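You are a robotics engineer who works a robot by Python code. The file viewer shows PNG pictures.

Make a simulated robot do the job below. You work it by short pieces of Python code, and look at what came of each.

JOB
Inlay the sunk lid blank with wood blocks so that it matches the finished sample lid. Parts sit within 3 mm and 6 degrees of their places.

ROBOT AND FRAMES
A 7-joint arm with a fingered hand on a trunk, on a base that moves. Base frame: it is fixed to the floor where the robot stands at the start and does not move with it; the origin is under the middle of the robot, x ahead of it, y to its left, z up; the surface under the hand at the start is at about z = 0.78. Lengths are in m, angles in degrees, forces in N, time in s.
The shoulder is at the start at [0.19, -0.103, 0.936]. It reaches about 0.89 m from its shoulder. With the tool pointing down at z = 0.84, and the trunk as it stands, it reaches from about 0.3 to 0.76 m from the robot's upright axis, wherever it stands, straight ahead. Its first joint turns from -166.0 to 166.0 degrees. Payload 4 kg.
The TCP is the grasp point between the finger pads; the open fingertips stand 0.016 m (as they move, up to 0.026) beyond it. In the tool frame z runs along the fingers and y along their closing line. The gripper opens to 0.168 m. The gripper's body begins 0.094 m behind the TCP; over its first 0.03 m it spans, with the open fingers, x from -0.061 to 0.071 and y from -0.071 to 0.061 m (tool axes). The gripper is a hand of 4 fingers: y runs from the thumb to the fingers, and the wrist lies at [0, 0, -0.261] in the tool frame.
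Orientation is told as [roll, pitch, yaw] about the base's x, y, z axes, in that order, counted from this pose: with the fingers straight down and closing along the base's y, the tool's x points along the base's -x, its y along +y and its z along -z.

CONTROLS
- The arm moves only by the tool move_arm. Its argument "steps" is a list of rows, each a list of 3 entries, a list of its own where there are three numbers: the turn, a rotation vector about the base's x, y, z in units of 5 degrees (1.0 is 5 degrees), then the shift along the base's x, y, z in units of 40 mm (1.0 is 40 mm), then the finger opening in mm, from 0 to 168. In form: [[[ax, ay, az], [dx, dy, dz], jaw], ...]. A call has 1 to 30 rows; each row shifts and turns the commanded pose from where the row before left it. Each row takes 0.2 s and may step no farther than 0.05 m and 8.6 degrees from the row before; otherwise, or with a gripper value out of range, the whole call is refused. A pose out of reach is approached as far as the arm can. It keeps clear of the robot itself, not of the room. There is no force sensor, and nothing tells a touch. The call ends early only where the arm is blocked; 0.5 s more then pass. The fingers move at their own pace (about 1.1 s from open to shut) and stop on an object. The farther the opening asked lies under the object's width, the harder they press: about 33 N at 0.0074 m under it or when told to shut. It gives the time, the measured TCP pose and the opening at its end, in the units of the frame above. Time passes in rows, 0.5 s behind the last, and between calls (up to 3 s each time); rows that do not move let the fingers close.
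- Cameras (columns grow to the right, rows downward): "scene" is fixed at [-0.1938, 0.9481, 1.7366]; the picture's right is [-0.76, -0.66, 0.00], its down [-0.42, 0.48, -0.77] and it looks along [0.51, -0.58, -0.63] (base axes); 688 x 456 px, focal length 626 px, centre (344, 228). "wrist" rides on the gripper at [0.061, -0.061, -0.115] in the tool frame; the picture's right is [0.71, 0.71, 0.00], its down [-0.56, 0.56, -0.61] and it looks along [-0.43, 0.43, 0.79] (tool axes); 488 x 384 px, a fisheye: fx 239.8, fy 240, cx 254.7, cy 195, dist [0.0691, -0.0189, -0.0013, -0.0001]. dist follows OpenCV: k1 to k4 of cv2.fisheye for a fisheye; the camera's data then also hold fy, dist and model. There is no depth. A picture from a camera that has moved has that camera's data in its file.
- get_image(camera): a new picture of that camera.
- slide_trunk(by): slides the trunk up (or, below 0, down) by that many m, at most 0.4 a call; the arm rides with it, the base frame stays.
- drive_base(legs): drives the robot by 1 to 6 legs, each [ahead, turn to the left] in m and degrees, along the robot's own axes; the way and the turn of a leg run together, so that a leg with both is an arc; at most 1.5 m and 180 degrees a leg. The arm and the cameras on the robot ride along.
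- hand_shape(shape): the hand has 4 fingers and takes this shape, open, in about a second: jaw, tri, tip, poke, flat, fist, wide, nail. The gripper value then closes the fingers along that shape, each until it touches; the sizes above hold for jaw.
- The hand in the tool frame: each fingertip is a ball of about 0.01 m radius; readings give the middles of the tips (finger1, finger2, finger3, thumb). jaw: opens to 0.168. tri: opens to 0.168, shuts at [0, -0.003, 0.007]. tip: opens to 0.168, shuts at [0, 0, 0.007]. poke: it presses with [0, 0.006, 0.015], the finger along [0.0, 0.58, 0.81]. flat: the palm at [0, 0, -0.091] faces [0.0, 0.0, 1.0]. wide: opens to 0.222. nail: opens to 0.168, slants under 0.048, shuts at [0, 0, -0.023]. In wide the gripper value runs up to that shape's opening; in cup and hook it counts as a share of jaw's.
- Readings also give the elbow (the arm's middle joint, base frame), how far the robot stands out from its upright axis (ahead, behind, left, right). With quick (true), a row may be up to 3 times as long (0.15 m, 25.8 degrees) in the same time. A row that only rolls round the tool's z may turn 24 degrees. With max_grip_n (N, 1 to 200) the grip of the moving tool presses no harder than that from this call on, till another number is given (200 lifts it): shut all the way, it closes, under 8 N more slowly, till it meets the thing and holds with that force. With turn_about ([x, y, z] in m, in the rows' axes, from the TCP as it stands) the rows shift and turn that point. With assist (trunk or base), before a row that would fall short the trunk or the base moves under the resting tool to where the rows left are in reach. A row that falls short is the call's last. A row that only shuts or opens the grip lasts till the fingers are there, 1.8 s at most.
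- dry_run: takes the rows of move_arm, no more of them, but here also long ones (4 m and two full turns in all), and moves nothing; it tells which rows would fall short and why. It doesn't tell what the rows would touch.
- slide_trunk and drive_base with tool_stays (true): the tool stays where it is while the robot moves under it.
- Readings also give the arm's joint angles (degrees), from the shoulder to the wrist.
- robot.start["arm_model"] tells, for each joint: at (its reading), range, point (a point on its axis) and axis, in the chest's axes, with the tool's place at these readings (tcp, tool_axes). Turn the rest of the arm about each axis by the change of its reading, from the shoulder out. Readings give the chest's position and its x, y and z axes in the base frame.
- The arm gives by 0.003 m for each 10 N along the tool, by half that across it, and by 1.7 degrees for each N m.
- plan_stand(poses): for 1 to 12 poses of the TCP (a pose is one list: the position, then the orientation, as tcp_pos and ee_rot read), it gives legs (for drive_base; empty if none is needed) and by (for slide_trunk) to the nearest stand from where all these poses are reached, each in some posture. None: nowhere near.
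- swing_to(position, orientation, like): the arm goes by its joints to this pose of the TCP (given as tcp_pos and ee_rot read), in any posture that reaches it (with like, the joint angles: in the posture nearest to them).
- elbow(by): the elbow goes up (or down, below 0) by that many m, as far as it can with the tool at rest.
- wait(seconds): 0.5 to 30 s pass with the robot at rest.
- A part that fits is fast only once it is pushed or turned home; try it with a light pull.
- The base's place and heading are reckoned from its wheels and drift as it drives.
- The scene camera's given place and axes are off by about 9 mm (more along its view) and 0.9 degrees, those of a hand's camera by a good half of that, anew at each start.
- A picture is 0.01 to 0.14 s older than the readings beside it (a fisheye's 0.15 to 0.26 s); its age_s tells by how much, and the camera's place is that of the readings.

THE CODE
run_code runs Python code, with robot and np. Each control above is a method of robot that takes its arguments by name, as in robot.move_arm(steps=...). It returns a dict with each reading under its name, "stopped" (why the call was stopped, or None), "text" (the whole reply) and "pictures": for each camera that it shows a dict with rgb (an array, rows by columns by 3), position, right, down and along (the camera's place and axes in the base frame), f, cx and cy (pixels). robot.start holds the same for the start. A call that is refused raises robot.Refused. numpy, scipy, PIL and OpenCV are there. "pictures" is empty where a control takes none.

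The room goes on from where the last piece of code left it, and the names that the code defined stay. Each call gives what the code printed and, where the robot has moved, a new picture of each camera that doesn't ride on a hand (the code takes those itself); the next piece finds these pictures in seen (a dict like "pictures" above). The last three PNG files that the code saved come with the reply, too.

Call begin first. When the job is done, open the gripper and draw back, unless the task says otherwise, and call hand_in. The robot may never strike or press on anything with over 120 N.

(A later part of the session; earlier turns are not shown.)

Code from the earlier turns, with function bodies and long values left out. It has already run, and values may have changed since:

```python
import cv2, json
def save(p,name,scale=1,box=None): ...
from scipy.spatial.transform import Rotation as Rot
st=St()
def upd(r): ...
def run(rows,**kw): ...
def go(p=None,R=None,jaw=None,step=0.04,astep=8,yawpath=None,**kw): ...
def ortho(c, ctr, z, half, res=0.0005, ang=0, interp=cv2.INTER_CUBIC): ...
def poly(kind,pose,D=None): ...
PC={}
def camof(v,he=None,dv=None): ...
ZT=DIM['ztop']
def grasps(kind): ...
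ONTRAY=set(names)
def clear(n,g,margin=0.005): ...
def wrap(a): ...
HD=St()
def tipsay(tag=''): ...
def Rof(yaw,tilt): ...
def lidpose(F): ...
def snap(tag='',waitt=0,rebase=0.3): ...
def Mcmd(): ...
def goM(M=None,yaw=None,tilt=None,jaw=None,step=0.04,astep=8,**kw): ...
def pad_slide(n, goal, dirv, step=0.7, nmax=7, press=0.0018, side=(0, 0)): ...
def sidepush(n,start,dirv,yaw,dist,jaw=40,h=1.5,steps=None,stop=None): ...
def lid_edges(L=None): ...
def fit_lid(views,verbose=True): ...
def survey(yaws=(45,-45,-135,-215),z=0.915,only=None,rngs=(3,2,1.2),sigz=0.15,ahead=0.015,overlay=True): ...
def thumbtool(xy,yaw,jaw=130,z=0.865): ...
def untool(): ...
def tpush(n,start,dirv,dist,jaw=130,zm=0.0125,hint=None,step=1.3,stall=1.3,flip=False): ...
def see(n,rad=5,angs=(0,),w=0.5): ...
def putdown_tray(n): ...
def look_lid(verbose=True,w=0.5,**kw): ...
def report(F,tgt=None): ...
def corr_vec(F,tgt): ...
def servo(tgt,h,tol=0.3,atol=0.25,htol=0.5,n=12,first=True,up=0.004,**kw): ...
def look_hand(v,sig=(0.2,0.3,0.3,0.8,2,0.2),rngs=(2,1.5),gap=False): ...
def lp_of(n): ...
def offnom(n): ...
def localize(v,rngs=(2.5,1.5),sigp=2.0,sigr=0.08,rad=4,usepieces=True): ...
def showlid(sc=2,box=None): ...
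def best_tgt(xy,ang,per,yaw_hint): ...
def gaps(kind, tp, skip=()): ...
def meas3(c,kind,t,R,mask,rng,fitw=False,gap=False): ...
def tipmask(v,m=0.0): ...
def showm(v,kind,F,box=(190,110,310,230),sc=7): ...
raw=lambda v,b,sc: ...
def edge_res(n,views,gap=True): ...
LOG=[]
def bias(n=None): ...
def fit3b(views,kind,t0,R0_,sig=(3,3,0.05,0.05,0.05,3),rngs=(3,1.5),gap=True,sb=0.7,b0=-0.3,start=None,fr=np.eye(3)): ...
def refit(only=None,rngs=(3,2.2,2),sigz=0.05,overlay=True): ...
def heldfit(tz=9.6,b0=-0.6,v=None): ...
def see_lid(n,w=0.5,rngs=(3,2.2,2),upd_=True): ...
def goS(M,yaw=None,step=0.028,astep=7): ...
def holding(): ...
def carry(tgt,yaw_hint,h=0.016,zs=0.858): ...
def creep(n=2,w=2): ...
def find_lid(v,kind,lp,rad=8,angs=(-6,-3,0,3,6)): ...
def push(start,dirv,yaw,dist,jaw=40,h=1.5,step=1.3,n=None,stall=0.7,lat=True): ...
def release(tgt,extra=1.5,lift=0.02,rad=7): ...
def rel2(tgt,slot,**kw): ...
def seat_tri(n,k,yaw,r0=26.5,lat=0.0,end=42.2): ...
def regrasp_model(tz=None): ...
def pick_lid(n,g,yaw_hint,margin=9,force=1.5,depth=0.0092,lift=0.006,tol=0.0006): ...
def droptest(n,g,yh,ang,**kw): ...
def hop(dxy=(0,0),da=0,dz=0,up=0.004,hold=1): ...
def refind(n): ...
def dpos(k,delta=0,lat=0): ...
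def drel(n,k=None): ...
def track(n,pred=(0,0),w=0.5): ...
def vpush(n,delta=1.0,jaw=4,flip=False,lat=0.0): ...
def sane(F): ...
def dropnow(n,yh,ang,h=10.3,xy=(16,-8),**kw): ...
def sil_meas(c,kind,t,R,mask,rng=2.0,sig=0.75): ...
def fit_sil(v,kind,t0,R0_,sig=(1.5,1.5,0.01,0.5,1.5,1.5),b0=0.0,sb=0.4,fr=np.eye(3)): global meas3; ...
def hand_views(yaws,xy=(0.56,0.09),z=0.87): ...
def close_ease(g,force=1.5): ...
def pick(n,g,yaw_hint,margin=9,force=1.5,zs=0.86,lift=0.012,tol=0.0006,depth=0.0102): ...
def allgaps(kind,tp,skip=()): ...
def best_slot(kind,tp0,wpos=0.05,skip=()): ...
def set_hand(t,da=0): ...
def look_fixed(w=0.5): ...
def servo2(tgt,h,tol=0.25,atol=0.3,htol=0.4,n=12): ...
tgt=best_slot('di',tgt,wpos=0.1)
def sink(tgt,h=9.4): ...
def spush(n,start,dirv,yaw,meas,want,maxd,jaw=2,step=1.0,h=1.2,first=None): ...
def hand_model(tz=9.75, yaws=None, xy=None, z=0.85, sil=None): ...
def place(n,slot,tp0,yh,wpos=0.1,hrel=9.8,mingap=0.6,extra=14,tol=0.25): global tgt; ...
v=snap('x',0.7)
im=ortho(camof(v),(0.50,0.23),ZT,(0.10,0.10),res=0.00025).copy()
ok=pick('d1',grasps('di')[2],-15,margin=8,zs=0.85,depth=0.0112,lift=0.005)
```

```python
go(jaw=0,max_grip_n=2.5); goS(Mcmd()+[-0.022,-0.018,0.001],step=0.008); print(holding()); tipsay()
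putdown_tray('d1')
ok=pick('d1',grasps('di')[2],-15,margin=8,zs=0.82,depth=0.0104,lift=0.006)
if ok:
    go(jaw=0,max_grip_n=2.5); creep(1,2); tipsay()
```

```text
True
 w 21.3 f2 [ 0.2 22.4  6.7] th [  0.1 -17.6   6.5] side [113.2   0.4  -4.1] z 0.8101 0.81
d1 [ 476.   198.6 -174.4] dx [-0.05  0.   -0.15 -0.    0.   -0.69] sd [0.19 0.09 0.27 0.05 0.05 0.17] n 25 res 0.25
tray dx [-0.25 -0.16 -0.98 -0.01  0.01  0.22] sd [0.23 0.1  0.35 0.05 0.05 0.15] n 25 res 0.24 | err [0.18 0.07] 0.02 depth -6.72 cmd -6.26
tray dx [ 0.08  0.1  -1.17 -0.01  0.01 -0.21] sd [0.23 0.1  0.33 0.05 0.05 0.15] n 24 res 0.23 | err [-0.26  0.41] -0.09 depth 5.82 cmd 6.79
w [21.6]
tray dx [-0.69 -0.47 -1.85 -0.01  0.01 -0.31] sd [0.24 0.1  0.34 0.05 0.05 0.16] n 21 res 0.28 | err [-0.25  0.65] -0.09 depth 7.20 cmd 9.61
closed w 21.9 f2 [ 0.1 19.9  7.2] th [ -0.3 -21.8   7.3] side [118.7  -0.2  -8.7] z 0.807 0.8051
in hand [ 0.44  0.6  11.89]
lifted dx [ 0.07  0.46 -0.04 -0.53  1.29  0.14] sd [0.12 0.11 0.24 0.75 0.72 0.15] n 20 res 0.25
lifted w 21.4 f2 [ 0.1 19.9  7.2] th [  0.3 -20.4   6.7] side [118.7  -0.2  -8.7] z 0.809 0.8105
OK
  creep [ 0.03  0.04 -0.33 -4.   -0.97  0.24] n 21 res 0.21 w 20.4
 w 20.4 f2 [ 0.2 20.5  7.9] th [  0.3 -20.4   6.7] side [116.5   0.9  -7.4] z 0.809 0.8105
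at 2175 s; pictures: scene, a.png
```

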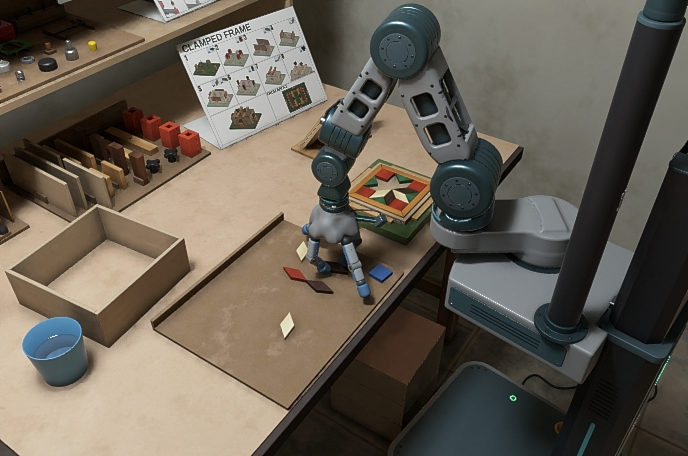

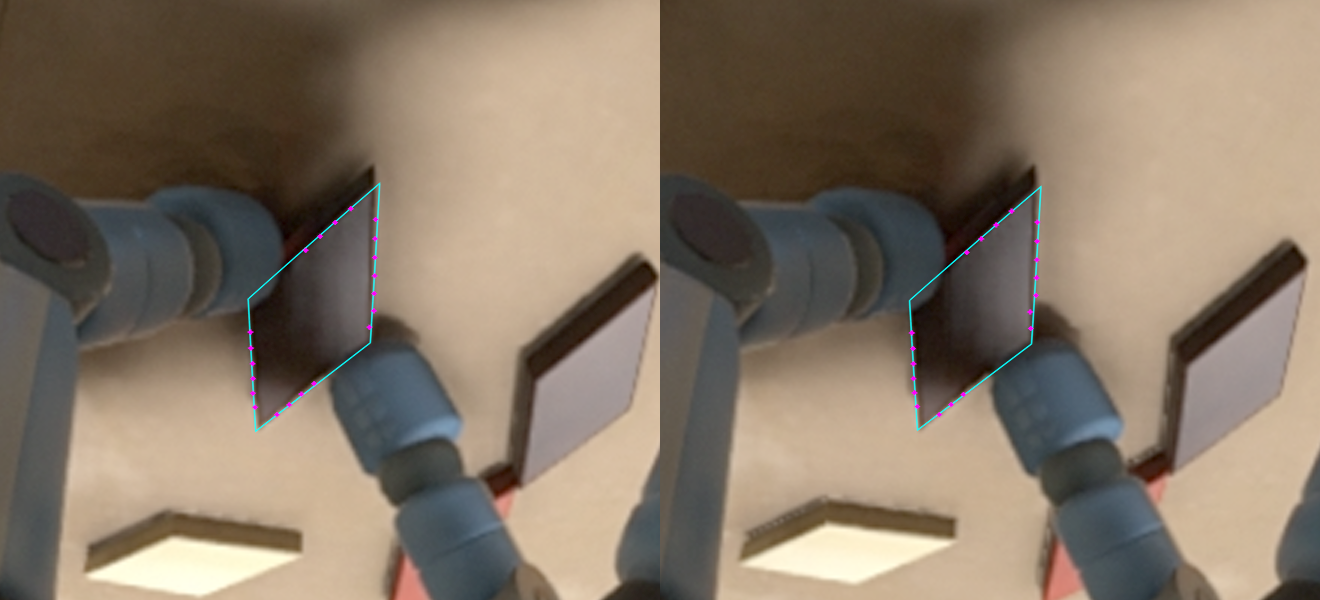

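```python
putdown_tray('d1')
ok=pick('d1',grasps('di')[2],-15,margin=1.0,zs=0.82,depth=0.0112,lift=0.006,tol=0.0007)
if ok:
    go(jaw=0,max_grip_n=2.5); creep(1,2); tipsay()
```

```text
d1 [ 476.1  199.5 -174.5] dx [ 0.63  0.46 -0.41 -0.01  0.01 -0.28] sd [0.19 0.08 0.26 0.05 0.05 0.16] n 24 res 0.21
tray dx [-0.07  0.12 -1.12 -0.01  0.01 -0.04] sd [0.23 0.11 0.36 0.05 0.05 0.15] n 21 res 0.21 | err [0.01 0.24] -0.26 depth -8.30 cmd -7.10
tray dx [ 0.24  0.05 -1.72 -0.01  0.01  0.12] sd [0.23 0.1  0.33 0.05 0.05 0.16] n 23 res 0.27 | err [ 0.06 -0.11] 0.36 depth 4.86 cmd 6.55
w [23.8]
tray dx [ 0.2   0.2  -2.01 -0.01  0.01 -0.14] sd [0.24 0.1  0.34 0.05 0.05 0.16] n 21 res 0.20 | err [0.13 0.65] 0.2 depth 7.94 cmd 10.47
closed w 23.8 f2 [-0.4 21.   5.7] th [ -0.9 -22.3   6.8] side [118.4  -0.3  -8.2] z 0.806 0.8043
in hand [ 0.08  0.69 11.16]
lifted dx [ 0.2   0.42 -0.   -0.74  1.37  0.18] sd [0.12 0.11 0.23 0.75 0.72 0.15] n 21 res 0.23
lifted w 23.8 f2 [-1.1 20.7  5.8] th [ -1.2 -20.9   6.9] side [119.4   0.3  -8.7] z 0.8091 0.8099
OK
  creep [ 0.04  0.03  0.17 -4.23 -1.09  0.27] n 21 res 0.17 w 23.9
 w 23.9 f2 [-1.1 20.7  5.8] th [ -1.2 -20.9   6.9] side [112.9  -0.2  -5.1] z 0.8091 0.8099
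at 2192 s; pictures: scene, a.png
```

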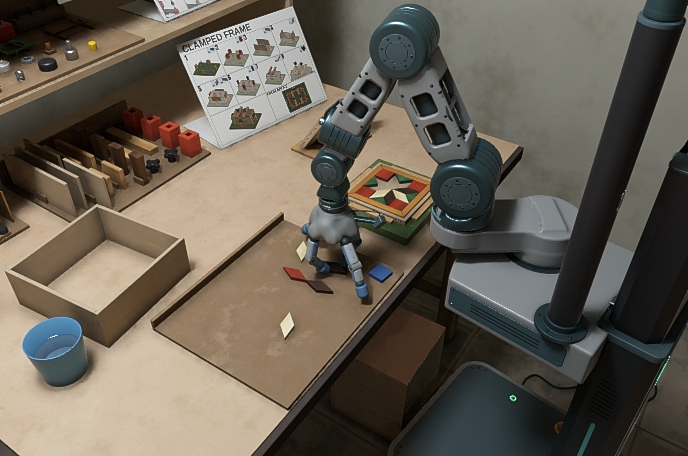

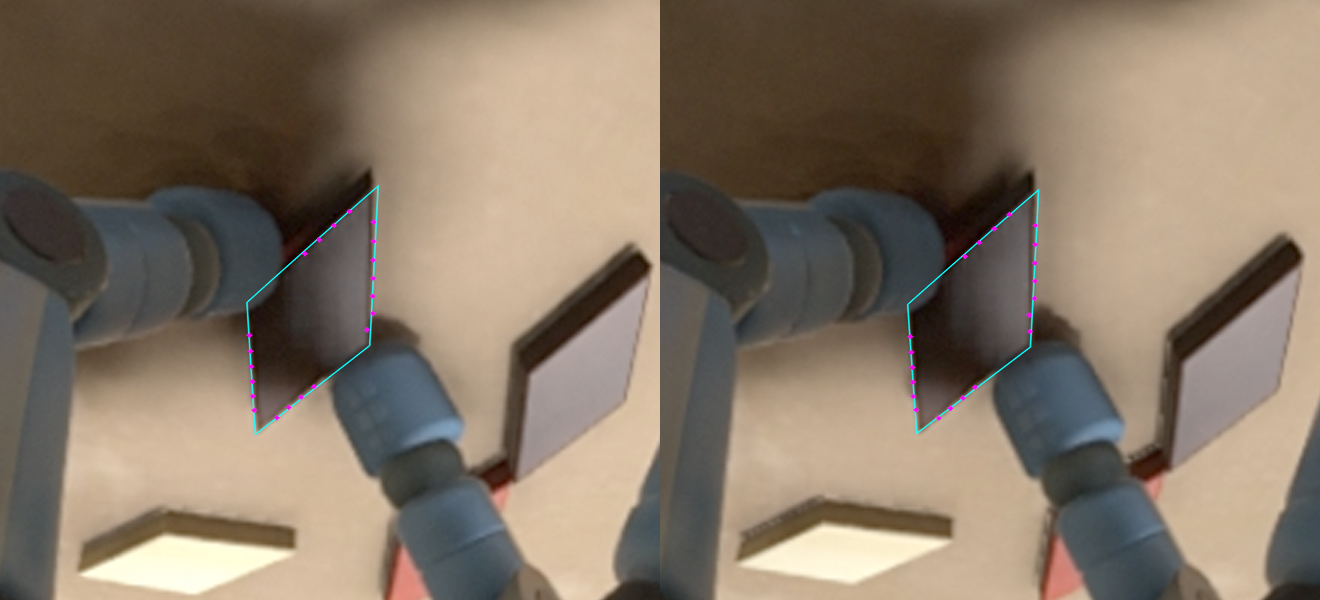

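```python
def goS(M,yaw=None,step=0.018,astep=5):
    M0=Mcmd(); M=np.array(M,float); yaw=st.yaw if yaw is None else yaw; step=min(step,0.018)
    n=int(max(2,np.ceil(1.5*np.linalg.norm(M-M0)/step),np.ceil(1.5*abs(yaw-st.yaw)/astep))); rows=[]; p,R=st.p,st.R
    if n>30: n=30
    for i in range(1,n+1):
        s=i/n; s=s*s*(3-2*s); R1=Rof(st.yaw+(yaw-st.yaw)*s,0); p1=M0+(M-M0)*s-R1@st.m
        rows.append([list(map(float,Rot.from_matrix(R1@R.T).as_rotvec(degrees=True)/5)),list(map(float,(p1-p)/0.04)),float(st.jaw)]); p,R=p1,R1
    if abs(yaw-st.yaw)>165: goS((M0+M)/2,(yaw+st.yaw)/2); return goS(M,yaw)
    st.p,st.R,st.yaw=p,R,float(yaw); return run(rows)
hand_model(yaws=(-30,0),xy=(0.47,0.185),z=0.835,tz=10.0); print(holding())
```

```text
-30 edge [ 0.8  -0.06 10.  ] [-0.15  0.84  0.71] b -0.27 res 0.18 n 21 sd [0.12 0.08 0.26]
  -30 sil [ 0.88 -0.19 10.  ] [-0.    0.58  0.91] b -0.30 res 0.14 n 27 sd [0.13 0.09 0.24]
  0 edge [ 0.32  0.3  10.  ] [-0.06 -0.24 -0.02] b -0.32 res 0.16 n 20 sd [0.17 0.12 0.31]
  0 sil [ 0.72 -0.14 10.  ] [ 0.   -0.75  0.71] b -0.27 res 0.06 n 21 sd [0.15 0.11 0.25]
hand [ 0.72 -0.06 10.    0.64]
True
at 2198 s; pictures: scene, b.png
```

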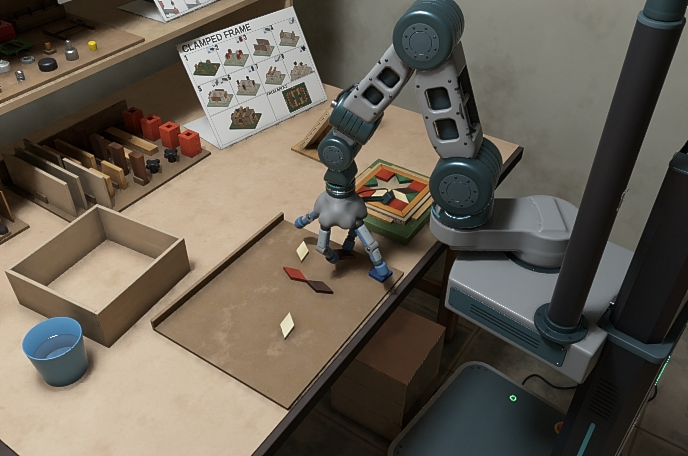

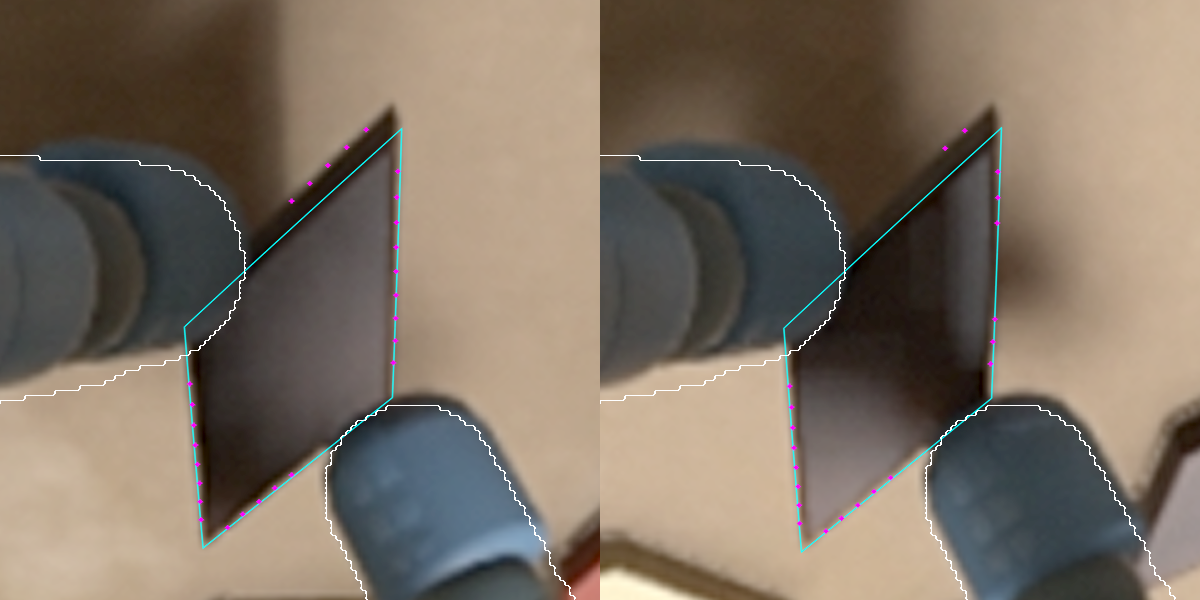

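```python
def place(n,slot,tp0,yh,wpos=0.1,hrel=9.8,mingap=0.6,extra=14,tol=0.25,go_=True):
    global tgt
    kind=HD.kind; tgt=best_tgt(tp0[:2],tp0[2],180 if kind=='di' else 90,yh); tgt=best_slot(kind,tgt,wpos=wpos)
    if not carry(tgt,yh,zs=0.848,h=0.014): return False
    go(jaw=0,max_grip_n=1.5); upd(robot.wait(seconds=0.5))
    if not servo2(tgt,10.9,tol=tol): print('servo not done'); save(showlid(),'a.png'); return False
    F=sink(tgt,hrel); g=gaps(kind,lidpose(F)); print(g)
    if min(g.values())>mingap and holding() and go_ and np.hypot(*F['x'][:2])<0.8:
        rel2(tgt,slot,extra=extra); L=LOG[-1]; print('land-held',L['land']-L['held']); return True
    save(np.hstack([showlid()[:,100:868],cv2.resize(showm(HD.v,HD.kind,HD.F,(195,105,315,225),7),(768,768))]),'a.png'); return False
xy,a=dpos(0)
if place('d1','D0',np.r_[xy+[-0.7,-0.3],a],6.7,hrel=9.9,tol=0.3): survey()
```

```text
slot [  31.88   12.9  -157.48] moved [ 0.09 -0.28  0.02] {'s2': 2.41, 'q1': 1.99, 'tD': 1.34, 'c2': 2.59, 'd4': 3.04, 'c3': 1.39, 'd2': 1.71}
yaw 5.8 [-6.7, 23.6, 20.0, 128.7, 0.2, 31.4, -112.6] 0.0239
  err [ 1.29 -0.14  0.04] nail 14.5 bot 14.0 tilt [ 0.1 -0.3] | loc n19 r0.31 [ 1.  -0.2  0.5] | fit [-0.6  0.5 -0.  -0.1  0.1 -0.4] n19 r0.20 w 24.6
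  err [-0.03  0.28  0.03] nail 10.2 bot 9.7 tilt [ 0.1 -0.2] | loc n16 r0.29 [ 1.2  0.4 -0.1] | fit [ 0.5  0.6  0.  -0.1  1.5  0.7] n19 r0.08 w 24.3
  err [0.04 0.13 0.06] nail 10.5 bot 10.0 tilt [ 0.1 -0.2] | loc n17 r0.27 [ 1.2  0.3 -0.2] | fit [ 0.4  0.6 -0.  -0.   1.1  0.6] n19 r0.07 w 24.3
  err [0.17 0.33 0.02] nail 11.0 bot 10.5 tilt [ 0.1 -0.2] | loc n18 r0.28 [ 1.3  0.3 -0.1] | fit [ 0.4  0.5 -0.  -0.   0.8  0.6] n20 r0.05 w 24.3
  err [-0.57 -0.1   0.04] nail 11.6 bot 11.1 tilt [ 0.1 -0.3] | loc n17 r0.28 [1.1 0.4 0.3] | fit [ 0.6  0.6  0.  -0.1  1.9  0.9] n19 r0.10 w 24.3
  err [-0.02 -0.03  0.07] nail 11.3 bot 10.8 tilt [ 0.1 -0.3] | loc n17 r0.29 [0.8 0.5 0.9] | fit [ 0.3  0.5 -0.  -0.   0.7  0.5] n18 r0.09 w 24.3
  err [-0.02  0.16  0.08] nail 10.0 bot 9.5 tilt [ 0.1 -0.3] | loc n16 r0.25 [1.  0.4 0.7] | fit [ 0.4  0.5  0.  -0.1  1.3  0.6] n19 r0.05 w 24.6
{'s2': 2.45, 'q1': 1.79, 'tD': 1.46, 'c2': 2.51, 'd4': 2.96, 'c3': 1.26, 'd2': 1.63}
w 24.6 -> 39.4
dropped [  30.58   12.68 -157.51] b -0.92 res 0.06 n 25 [0.9 0.5 0.7]
placed [  30.71   12.56 -157.32] b -0.99 res 0.13 n 27
land-held [-1.1569 -0.4997  0.0846]
lid offset [ 0.41  0.25 -0.04] sd [0.06 0.06 0.04] n 267
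s4 [  0.41 -73.02   0.04] b -0.12 sd [0.15 0.04 0.06] n 112 res 0.21 off [ 0.41 -0.15  0.04  0.44]
s1 [  -0.56   73.37 -179.96] b -0.17 sd [0.13 0.04 0.05] n 110 res 0.14 off [-0.56  0.5   0.04  0.75]
s2 [73.32  0.18 90.04] b -0.21 sd [0.04 0.13 0.06] n 112 res 0.18 off [0.45 0.18 0.04 0.48]
s3 [-73.01   0.16 -89.96] b -0.23 sd [0.04 0.14 0.06] n 111 res 0.19 off [-0.14  0.16  0.04  0.21]
q1 [46.37 46.6  -0.11] b -0.56 sd [0.05 0.05 0.2 ] n 128 res 0.20 off [ 0.5   0.73 -0.11  0.88]
q3 [-46.54  46.82 -89.95] b -0.78 sd [0.04 0.05 0.19] n 128 res 0.16 off [-0.67  0.95  0.05  1.16]
q4 [-46.45 -46.03   0.31] b -0.49 sd [0.05 0.05 0.21] n 128 res 0.25 off [-0.58 -0.16  0.31  0.61]
tD [56.5  -0.34 90.08] b -0.51 sd [0.05 0.08 0.22] n 96 res 0.18 off [ 0.59 -0.34  0.08  0.68]
tA [-56.32  -0.26 -89.77] b -0.71 sd [0.04 0.06 0.21] n 96 res 0.13 off [-0.41 -0.26  0.23  0.49]
tB [   0.04   56.58 -179.94] b -0.71 sd [0.06 0.04 0.2 ] n 96 res 0.11 off [0.04 0.66 0.06 0.66]
c2 [-33.75  14.32 -23.54] b -0.22 sd [0.07 0.04 0.12] n 112 res 0.12 off [-1.31  0.88 -1.04  1.58]
tC [  0.05 -56.28  -0.01] b -0.49 sd [0.1  0.05 0.26] n 96 res 0.21 off [ 0.05 -0.37 -0.01  0.37]
d4 [-14.84  33.25 111.19] b -0.92 sd [0.05 0.08 0.13] n 112 res 0.09 off [-1.4   0.81 -1.31  1.62]
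c3 [12.17 32.26 66.66] b -0.18 sd [0.04 0.07 0.12] n 112 res 0.10 off [-1.27 -0.18 -0.84  1.28]
d2 [ -32.76  -12.72 -157.2 ] b -0.84 sd [0.08 0.06 0.15] n 112 res 0.18 off [-0.32  0.71  0.3   0.78]
q2 [ 46.83 -46.46 -90.05] b -0.50 sd [0.05 0.05 0.21] n 128 res 0.22 off [ 0.96 -0.59 -0.05  1.12]
d1 [  30.98   12.47 -157.34] b -0.75 sd [0.09 0.06 0.15] n 109 res 0.19 off [-1.46 -0.97  0.16  1.75]
at 2233 s; pictures: scene, a.png, s.png
```

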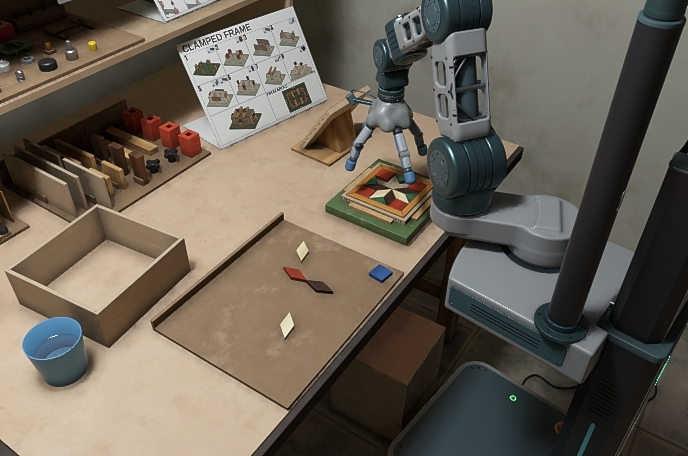

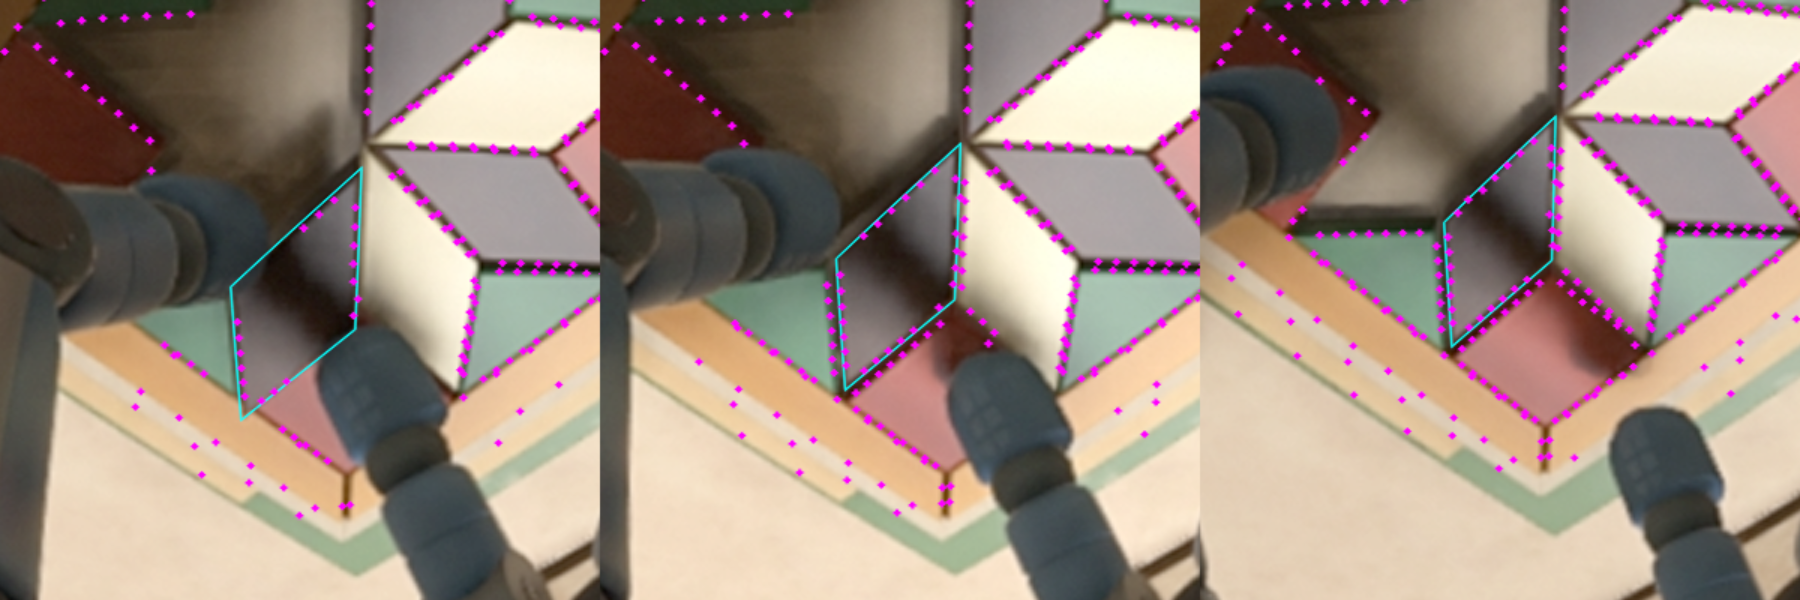

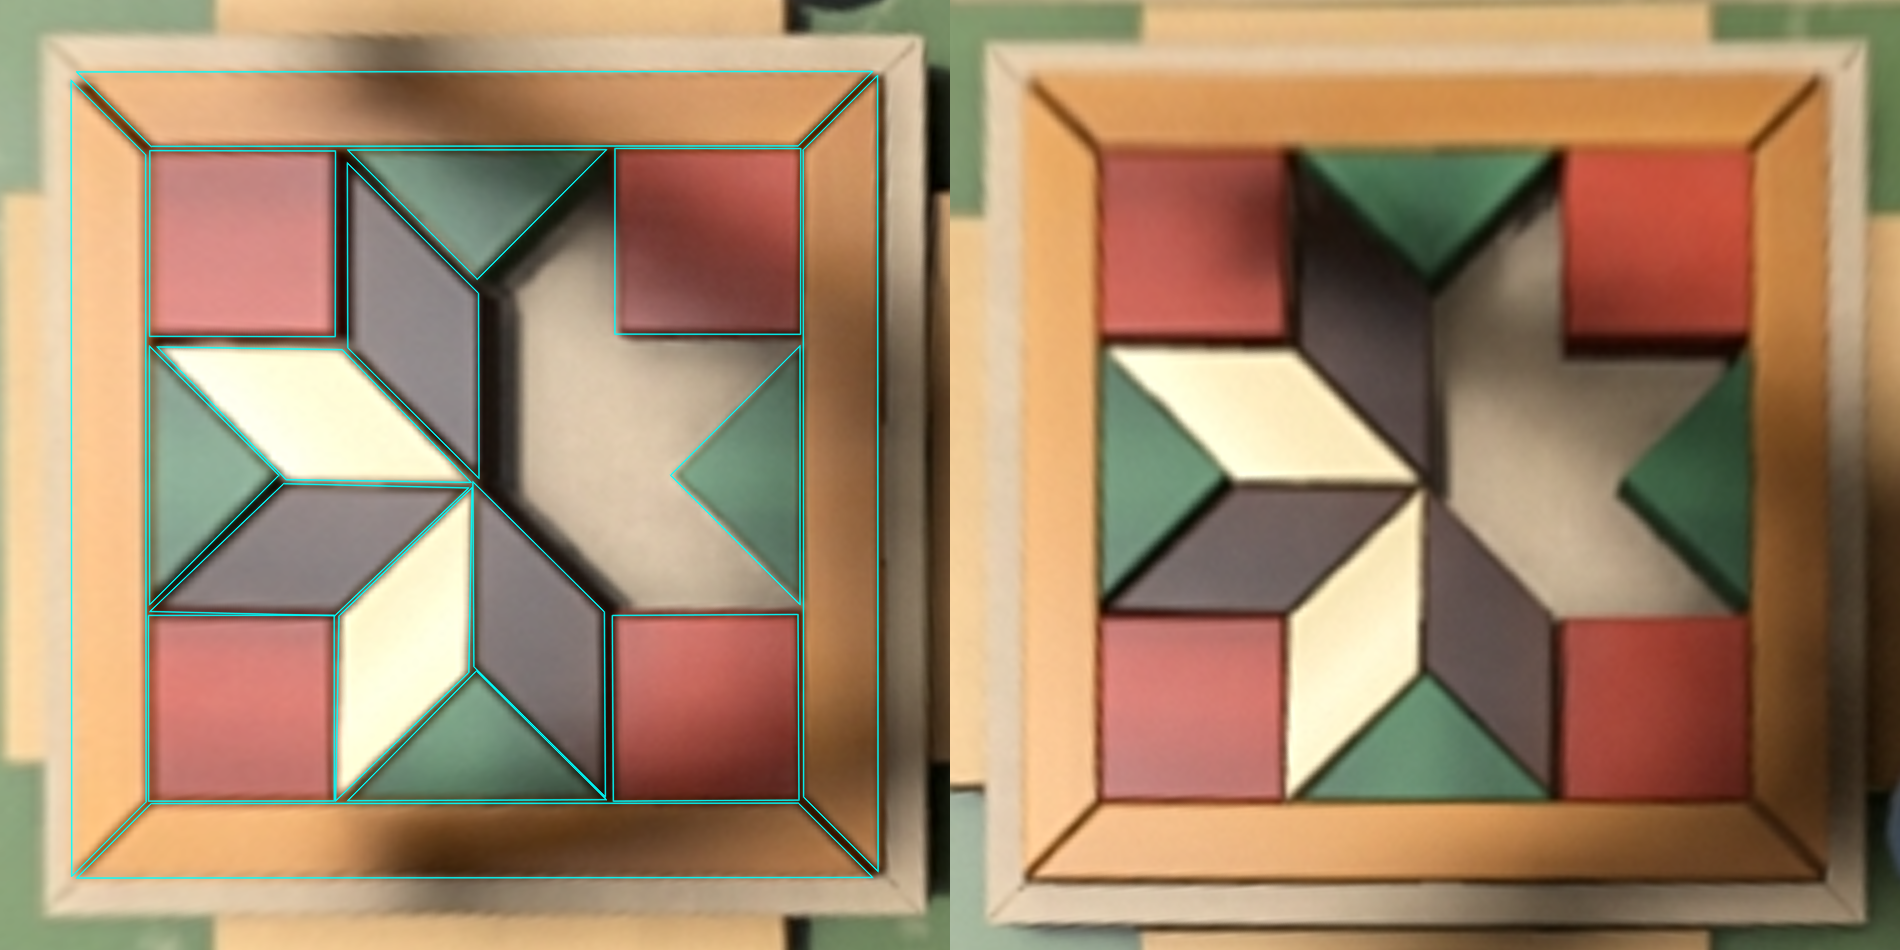

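```python
spush('d1',(15.5,-13),(0.8,1),-83.4,(0,1),2.1,8.5,first=3); survey(only=['d1','tD','c3','q1','d4','tB','d2','c2'])
goM(Mcmd(),jaw=28)
ok=pick('c4',grasps('di')[2],-76,margin=1.5,zs=0.88,depth=0.0108,lift=0.006,tol=0.0007)
if ok:
    go(jaw=0,max_grip_n=2.5); creep(1,1.5); tipsay()
```

```text
s 0.0 M [ 0.  -0.1] h 1.2 piece [ 0.96  1.15 -0.43] n 20 res 0.11
  s 3.0 M [1.4 2.2] h 1.2 piece [ 1.41  1.49 -0.72] n 22 res 0.11
  s 4.0 M [2.4 2.8] h 1.2 piece [ 1.71  2.09 -0.83] n 21 res 0.17
final [  31.85   13.2  -157.4 ] [-0.59 -0.24  0.1   0.63]
lid offset [ 0.45  0.23 -0.03] sd [0.06 0.06 0.04] n 268
q1 [46.34 46.55 -0.16] b -0.58 sd [0.04 0.04 0.19] n 128 res 0.18 off [ 0.47  0.68 -0.16  0.83]
tD [56.5  -0.41 90.19] b -0.49 sd [0.05 0.08 0.23] n 96 res 0.16 off [ 0.59 -0.41  0.19  0.71]
tB [  0.02  56.62 179.89] b -0.68 sd [0.06 0.04 0.2 ] n 96 res 0.09 off [ 0.02  0.71 -0.11  0.71]
c2 [-33.79  14.32 -23.54] b -0.23 sd [0.07 0.04 0.12] n 112 res 0.12 off [-1.35  0.88 -1.04  1.61]
d4 [-14.82  33.19 111.18] b -0.92 sd [0.05 0.08 0.13] n 112 res 0.10 off [-1.38  0.75 -1.32  1.57]
c3 [12.16 32.29 66.72] b -0.17 sd [0.04 0.08 0.12] n 112 res 0.13 off [-1.28 -0.15 -0.78  1.29]
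d2 [ -32.79  -12.77 -157.05] b -0.84 sd [0.08 0.06 0.15] n 111 res 0.20 off [-0.35  0.66  0.45  0.75]
d1 [  31.13   12.8  -157.36] b -0.78 sd [0.08 0.06 0.15] n 111 res 0.21 off [-1.3  -0.64  0.14  1.45]
tray dx [-0.09  0.56  1.21 -0.   -0.01  0.55] sd [0.17 0.12 0.31 0.05 0.05 0.13] n 24 res 0.14 | err [0.5  1.42] 0.16 depth -6.02 cmd -7.13
tray dx [-0.89  0.73  0.73 -0.01 -0.01 -0.3 ] sd [0.21 0.15 0.32 0.05 0.05 0.17] n 24 res 0.15 | err [-0.92  0.02] -0.14 depth 7.81 cmd 6.85
tray dx [-0.95  0.37  1.12 -0.01 -0.01 -0.22] sd [0.21 0.15 0.32 0.05 0.05 0.15] n 24 res 0.16 | err [-0.25  0.05] -0.06 depth 7.72 cmd 6.70
w [25.4 25.7 26.  26.  25.3 25.3 25.3]
tray dx [-1.31  0.39  0.47 -0.   -0.01 -0.34] sd [0.2  0.14 0.31 0.05 0.05 0.16] n 20 res 0.13 | err [-0.57  0.08] -0.08 depth 9.65 cmd 9.11
closed w 25.3 f2 [ 0.  21.5  5.9] th [ -0.1 -21.4   6. ] side [120.1   0.2 -10. ] z 0.8054 0.8056
in hand [ 0.22 -0.54  9.45]
lifted dx [-0.12 -0.02  0.09  0.1  -0.21 -0.1 ] sd [0.12 0.11 0.23 0.74 0.8  0.15] n 21 res 0.21
lifted w 25.1 f2 [ 0.  21.5  5.9] th [ -0.1 -21.4   6. ] side [120.1   0.2 -10. ] z 0.8119 0.8117
OK
  creep [-0.12  0.1   0.18  0.84  1.58  0.04] n 21 res 0.18 w 23.4
 w 23.4 f2 [ 0.3 20.9  8. ] th [ -0.1 -21.4   6. ] side [114.5   0.2  -3.5] z 0.8119 0.8117
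at 2284 s; pictures: scene, s.png, a.png
```

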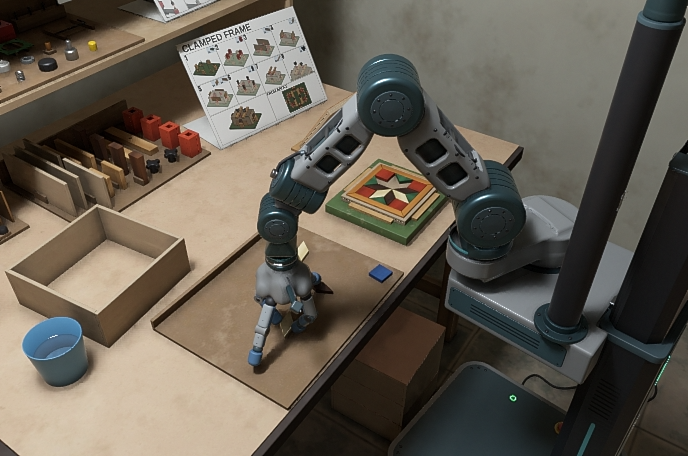

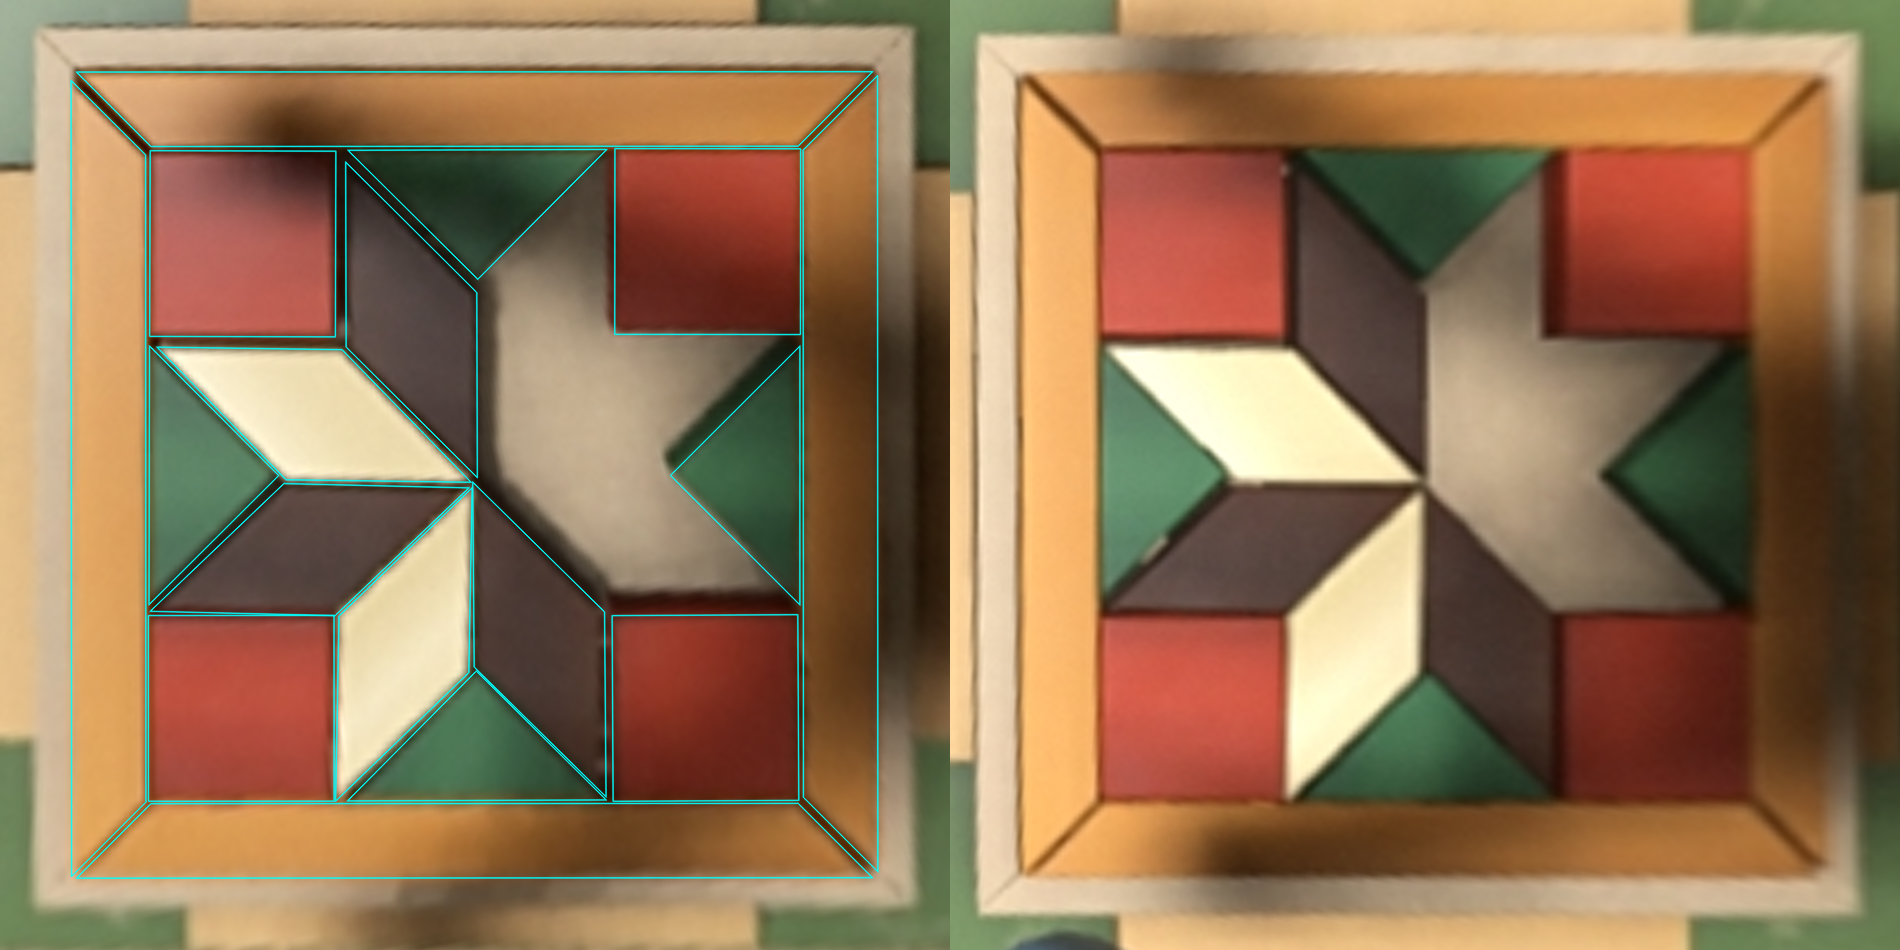

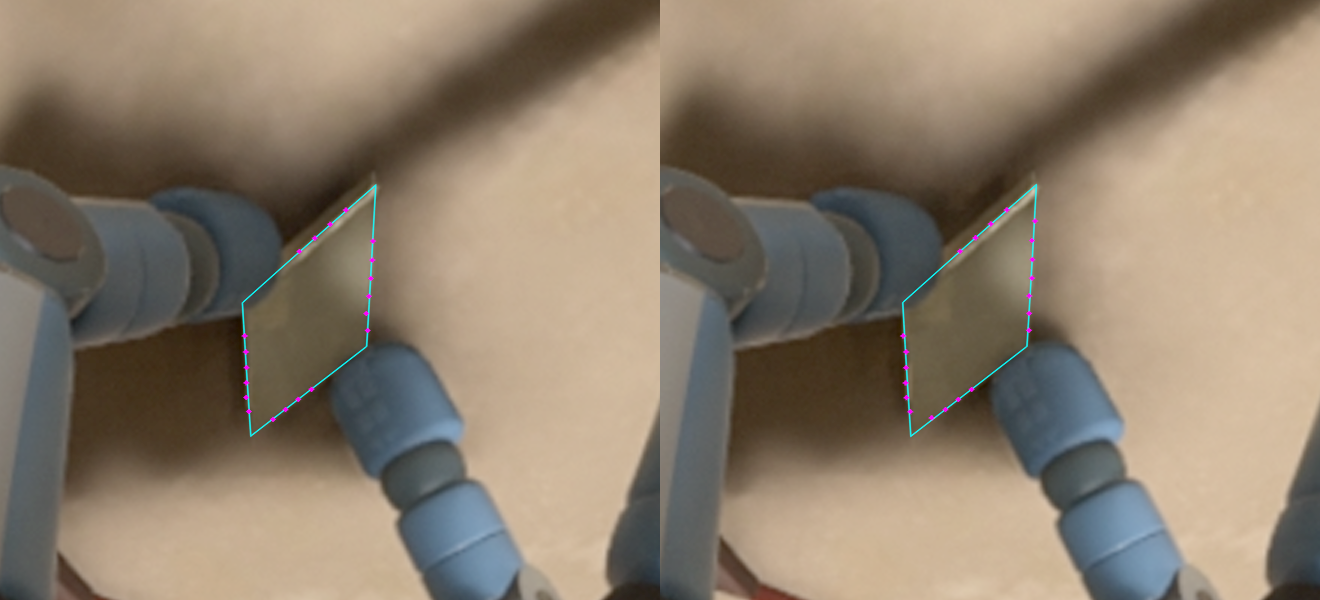

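```python
hand_model(yaws=(-90,-128),xy=(0.44,0.34),z=0.835,tz=9.75); xy,a=dpos(5)
if holding() and place('c4','D5',np.r_[xy+[0.4,0.6],a],-128,hrel=9.8,tol=0.3): survey()
```

```text
-90 edge [ 0.41 -0.95  9.75] [ 0.07 -0.2   0.38] b 0.02 res 0.29 n 19 sd [0.21 0.16 0.37]
  -90 gap [ 0.01 -0.68  9.75] [-0.    0.39 -0.53] b -0.26 res 0.26 n 20 sd [0.28 0.22 0.4 ]
  -128 edge [-0.05  0.32  9.75] [-0.03 -0.74 -0.58] b -0.06 res 0.10 n 21 sd [0.12 0.07 0.3 ]
  -128 gap [-0.08  0.3   9.75] [-0.01 -0.52 -0.46] b 0.00 res 0.08 n 21 sd [0.13 0.08 0.31]
hand [ 0.01  0.14  9.75 -0.34]
slot [-13.46 -32.69  67.22] moved [-0.48 -0.9  -0.28] {'s4': 1.36, 'q4': 1.13, 'c2': 2.87, 'tC': 0.89, 'd4': 3.35, 'c3': 2.26, 'd2': 1.52, 'd1': 0.81}
yaw -128.2 [-22.1, 57.1, 22.3, 124.9, 0.0, 33.0, 3.3] 0.0247
  err [ 0.86 -0.06 -0.13] nail 14.2 bot 13.9 tilt [0.1 0.2] | loc n18 r0.23 [ 0.6 -0.1  0.2] | fit [-0.1 -0.3  0.  -0.2  1.4  0.3] n21 r0.12 w 21.9
  err [-0.26 -0.03 -0.12] nail 11.0 bot 10.8 tilt [0.1 0.2] | loc n16 r0.23 [0.6 0.2 0.2] | fit [-0.5 -0.5 -0.  -0.   0.   0.1] n21 r0.09 w 21.8
  err [-0.18 -0.09 -0.12] nail 10.7 bot 10.5 tilt [0.1 0.2] | loc n15 r0.25 [0.7 0.2 0.8] | fit [-0.3 -0.5 -0.  -0.   0.2  0.2] n21 r0.09 w 22.0
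  err [-0.16 -0.11 -0.12] nail 10.7 bot 10.4 tilt [0.1 0.2] | loc n18 r0.24 [0.7 0.1 1.4] | fit [-0.3 -0.5 -0.  -0.   0.2  0.2] n21 r0.08 w 22.0
  err [-0.12 -0.16 -0.12] nail 10.6 bot 10.3 tilt [0.1 0.1] | loc n16 r0.25 [0.8 0.  2. ] | fit [-0.3 -0.5 -0.  -0.   0.   0.1] n21 r0.08 w 22.2
{'s4': 1.23, 'q4': 0.95, 'c2': 2.96, 'tC': 0.85, 'd4': 3.44, 'c3': 2.36, 'd2': 1.54, 'd1': 1.0}
w 22.2 -> 37.8
dropped [-14.23 -32.39  66.91] b -0.30 res 0.07 n 27 [0.9 0.  1.7]
placed [-14.11 -32.37  66.99] b -0.24 res 0.08 n 28
land-held [-0.5235  0.4802 -0.1092]
lid offset [ 0.41  0.23 -0.03] sd [0.06 0.06 0.04] n 271
s4 [  0.37 -73.03   0.05] b -0.13 sd [0.15 0.04 0.06] n 112 res 0.19 off [ 0.37 -0.16  0.05  0.4 ]
s1 [  -0.58   73.34 -179.99] b -0.17 sd [0.13 0.04 0.05] n 110 res 0.15 off [-0.58  0.47  0.01  0.74]
s2 [73.27  0.15 90.03] b -0.23 sd [0.04 0.14 0.06] n 112 res 0.15 off [0.4  0.15 0.03 0.42]
s3 [-72.94   0.12 -89.99] b -0.26 sd [0.04 0.13 0.05] n 111 res 0.17 off [-0.07  0.12  0.01  0.14]
q1 [46.37 46.55  0.02] b -0.59 sd [0.04 0.04 0.19] n 128 res 0.16 off [0.5  0.68 0.02 0.85]
q3 [-46.52  46.78 -89.91] b -0.78 sd [0.04 0.05 0.19] n 128 res 0.17 off [-0.65  0.91  0.09  1.12]
q4 [-46.64 -46.07   0.3 ] b -0.53 sd [0.05 0.05 0.21] n 128 res 0.18 off [-0.77 -0.2   0.3   0.79]
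tD [56.5  -0.42 90.19] b -0.53 sd [0.05 0.07 0.22] n 96 res 0.15 off [ 0.59 -0.42  0.19  0.72]
tA [-56.3    0.09 -89.91] b -0.72 sd [0.04 0.06 0.21] n 96 res 0.12 off [-0.39  0.09  0.09  0.4 ]
tB [  0.04  56.58 179.83] b -0.70 sd [0.06 0.04 0.2 ] n 96 res 0.10 off [ 0.04  0.67 -0.17  0.67]
c2 [-33.74  14.4  -23.38] b -0.28 sd [0.07 0.04 0.12] n 112 res 0.11 off [-1.3   0.96 -0.88  1.62]
tC [  0.04 -56.23  -0.26] b -0.47 sd [0.08 0.05 0.25] n 96 res 0.20 off [ 0.04 -0.32 -0.26  0.32]
d4 [-14.81  33.31 111.35] b -0.91 sd [0.05 0.08 0.13] n 112 res 0.09 off [-1.37  0.88 -1.15  1.63]
c3 [12.3  32.48 66.45] b -0.16 sd [0.04 0.07 0.12] n 112 res 0.11 off [-1.13  0.05 -1.05  1.13]
d2 [ -32.77  -12.5  -157.62] b -0.82 sd [0.09 0.06 0.16] n 112 res 0.20 off [-0.33  0.94 -0.12  1.  ]
q2 [ 46.81 -46.46 -90.  ] b -0.51 sd [0.05 0.05 0.2 ] n 128 res 0.19 off [ 0.94 -0.59 -0.    1.11]
d1 [  31.22   12.97 -157.74] b -0.81 sd [0.08 0.06 0.14] n 111 res 0.17 off [-1.22 -0.46 -0.24  1.3 ]
c4 [-13.88 -32.04  67.28] b -0.21 sd [0.04 0.08 0.12] n 112 res 0.12 off [-0.44  0.4  -0.22  0.6 ]
at 2324 s; pictures: scene, b.png, a.png, s.png
```

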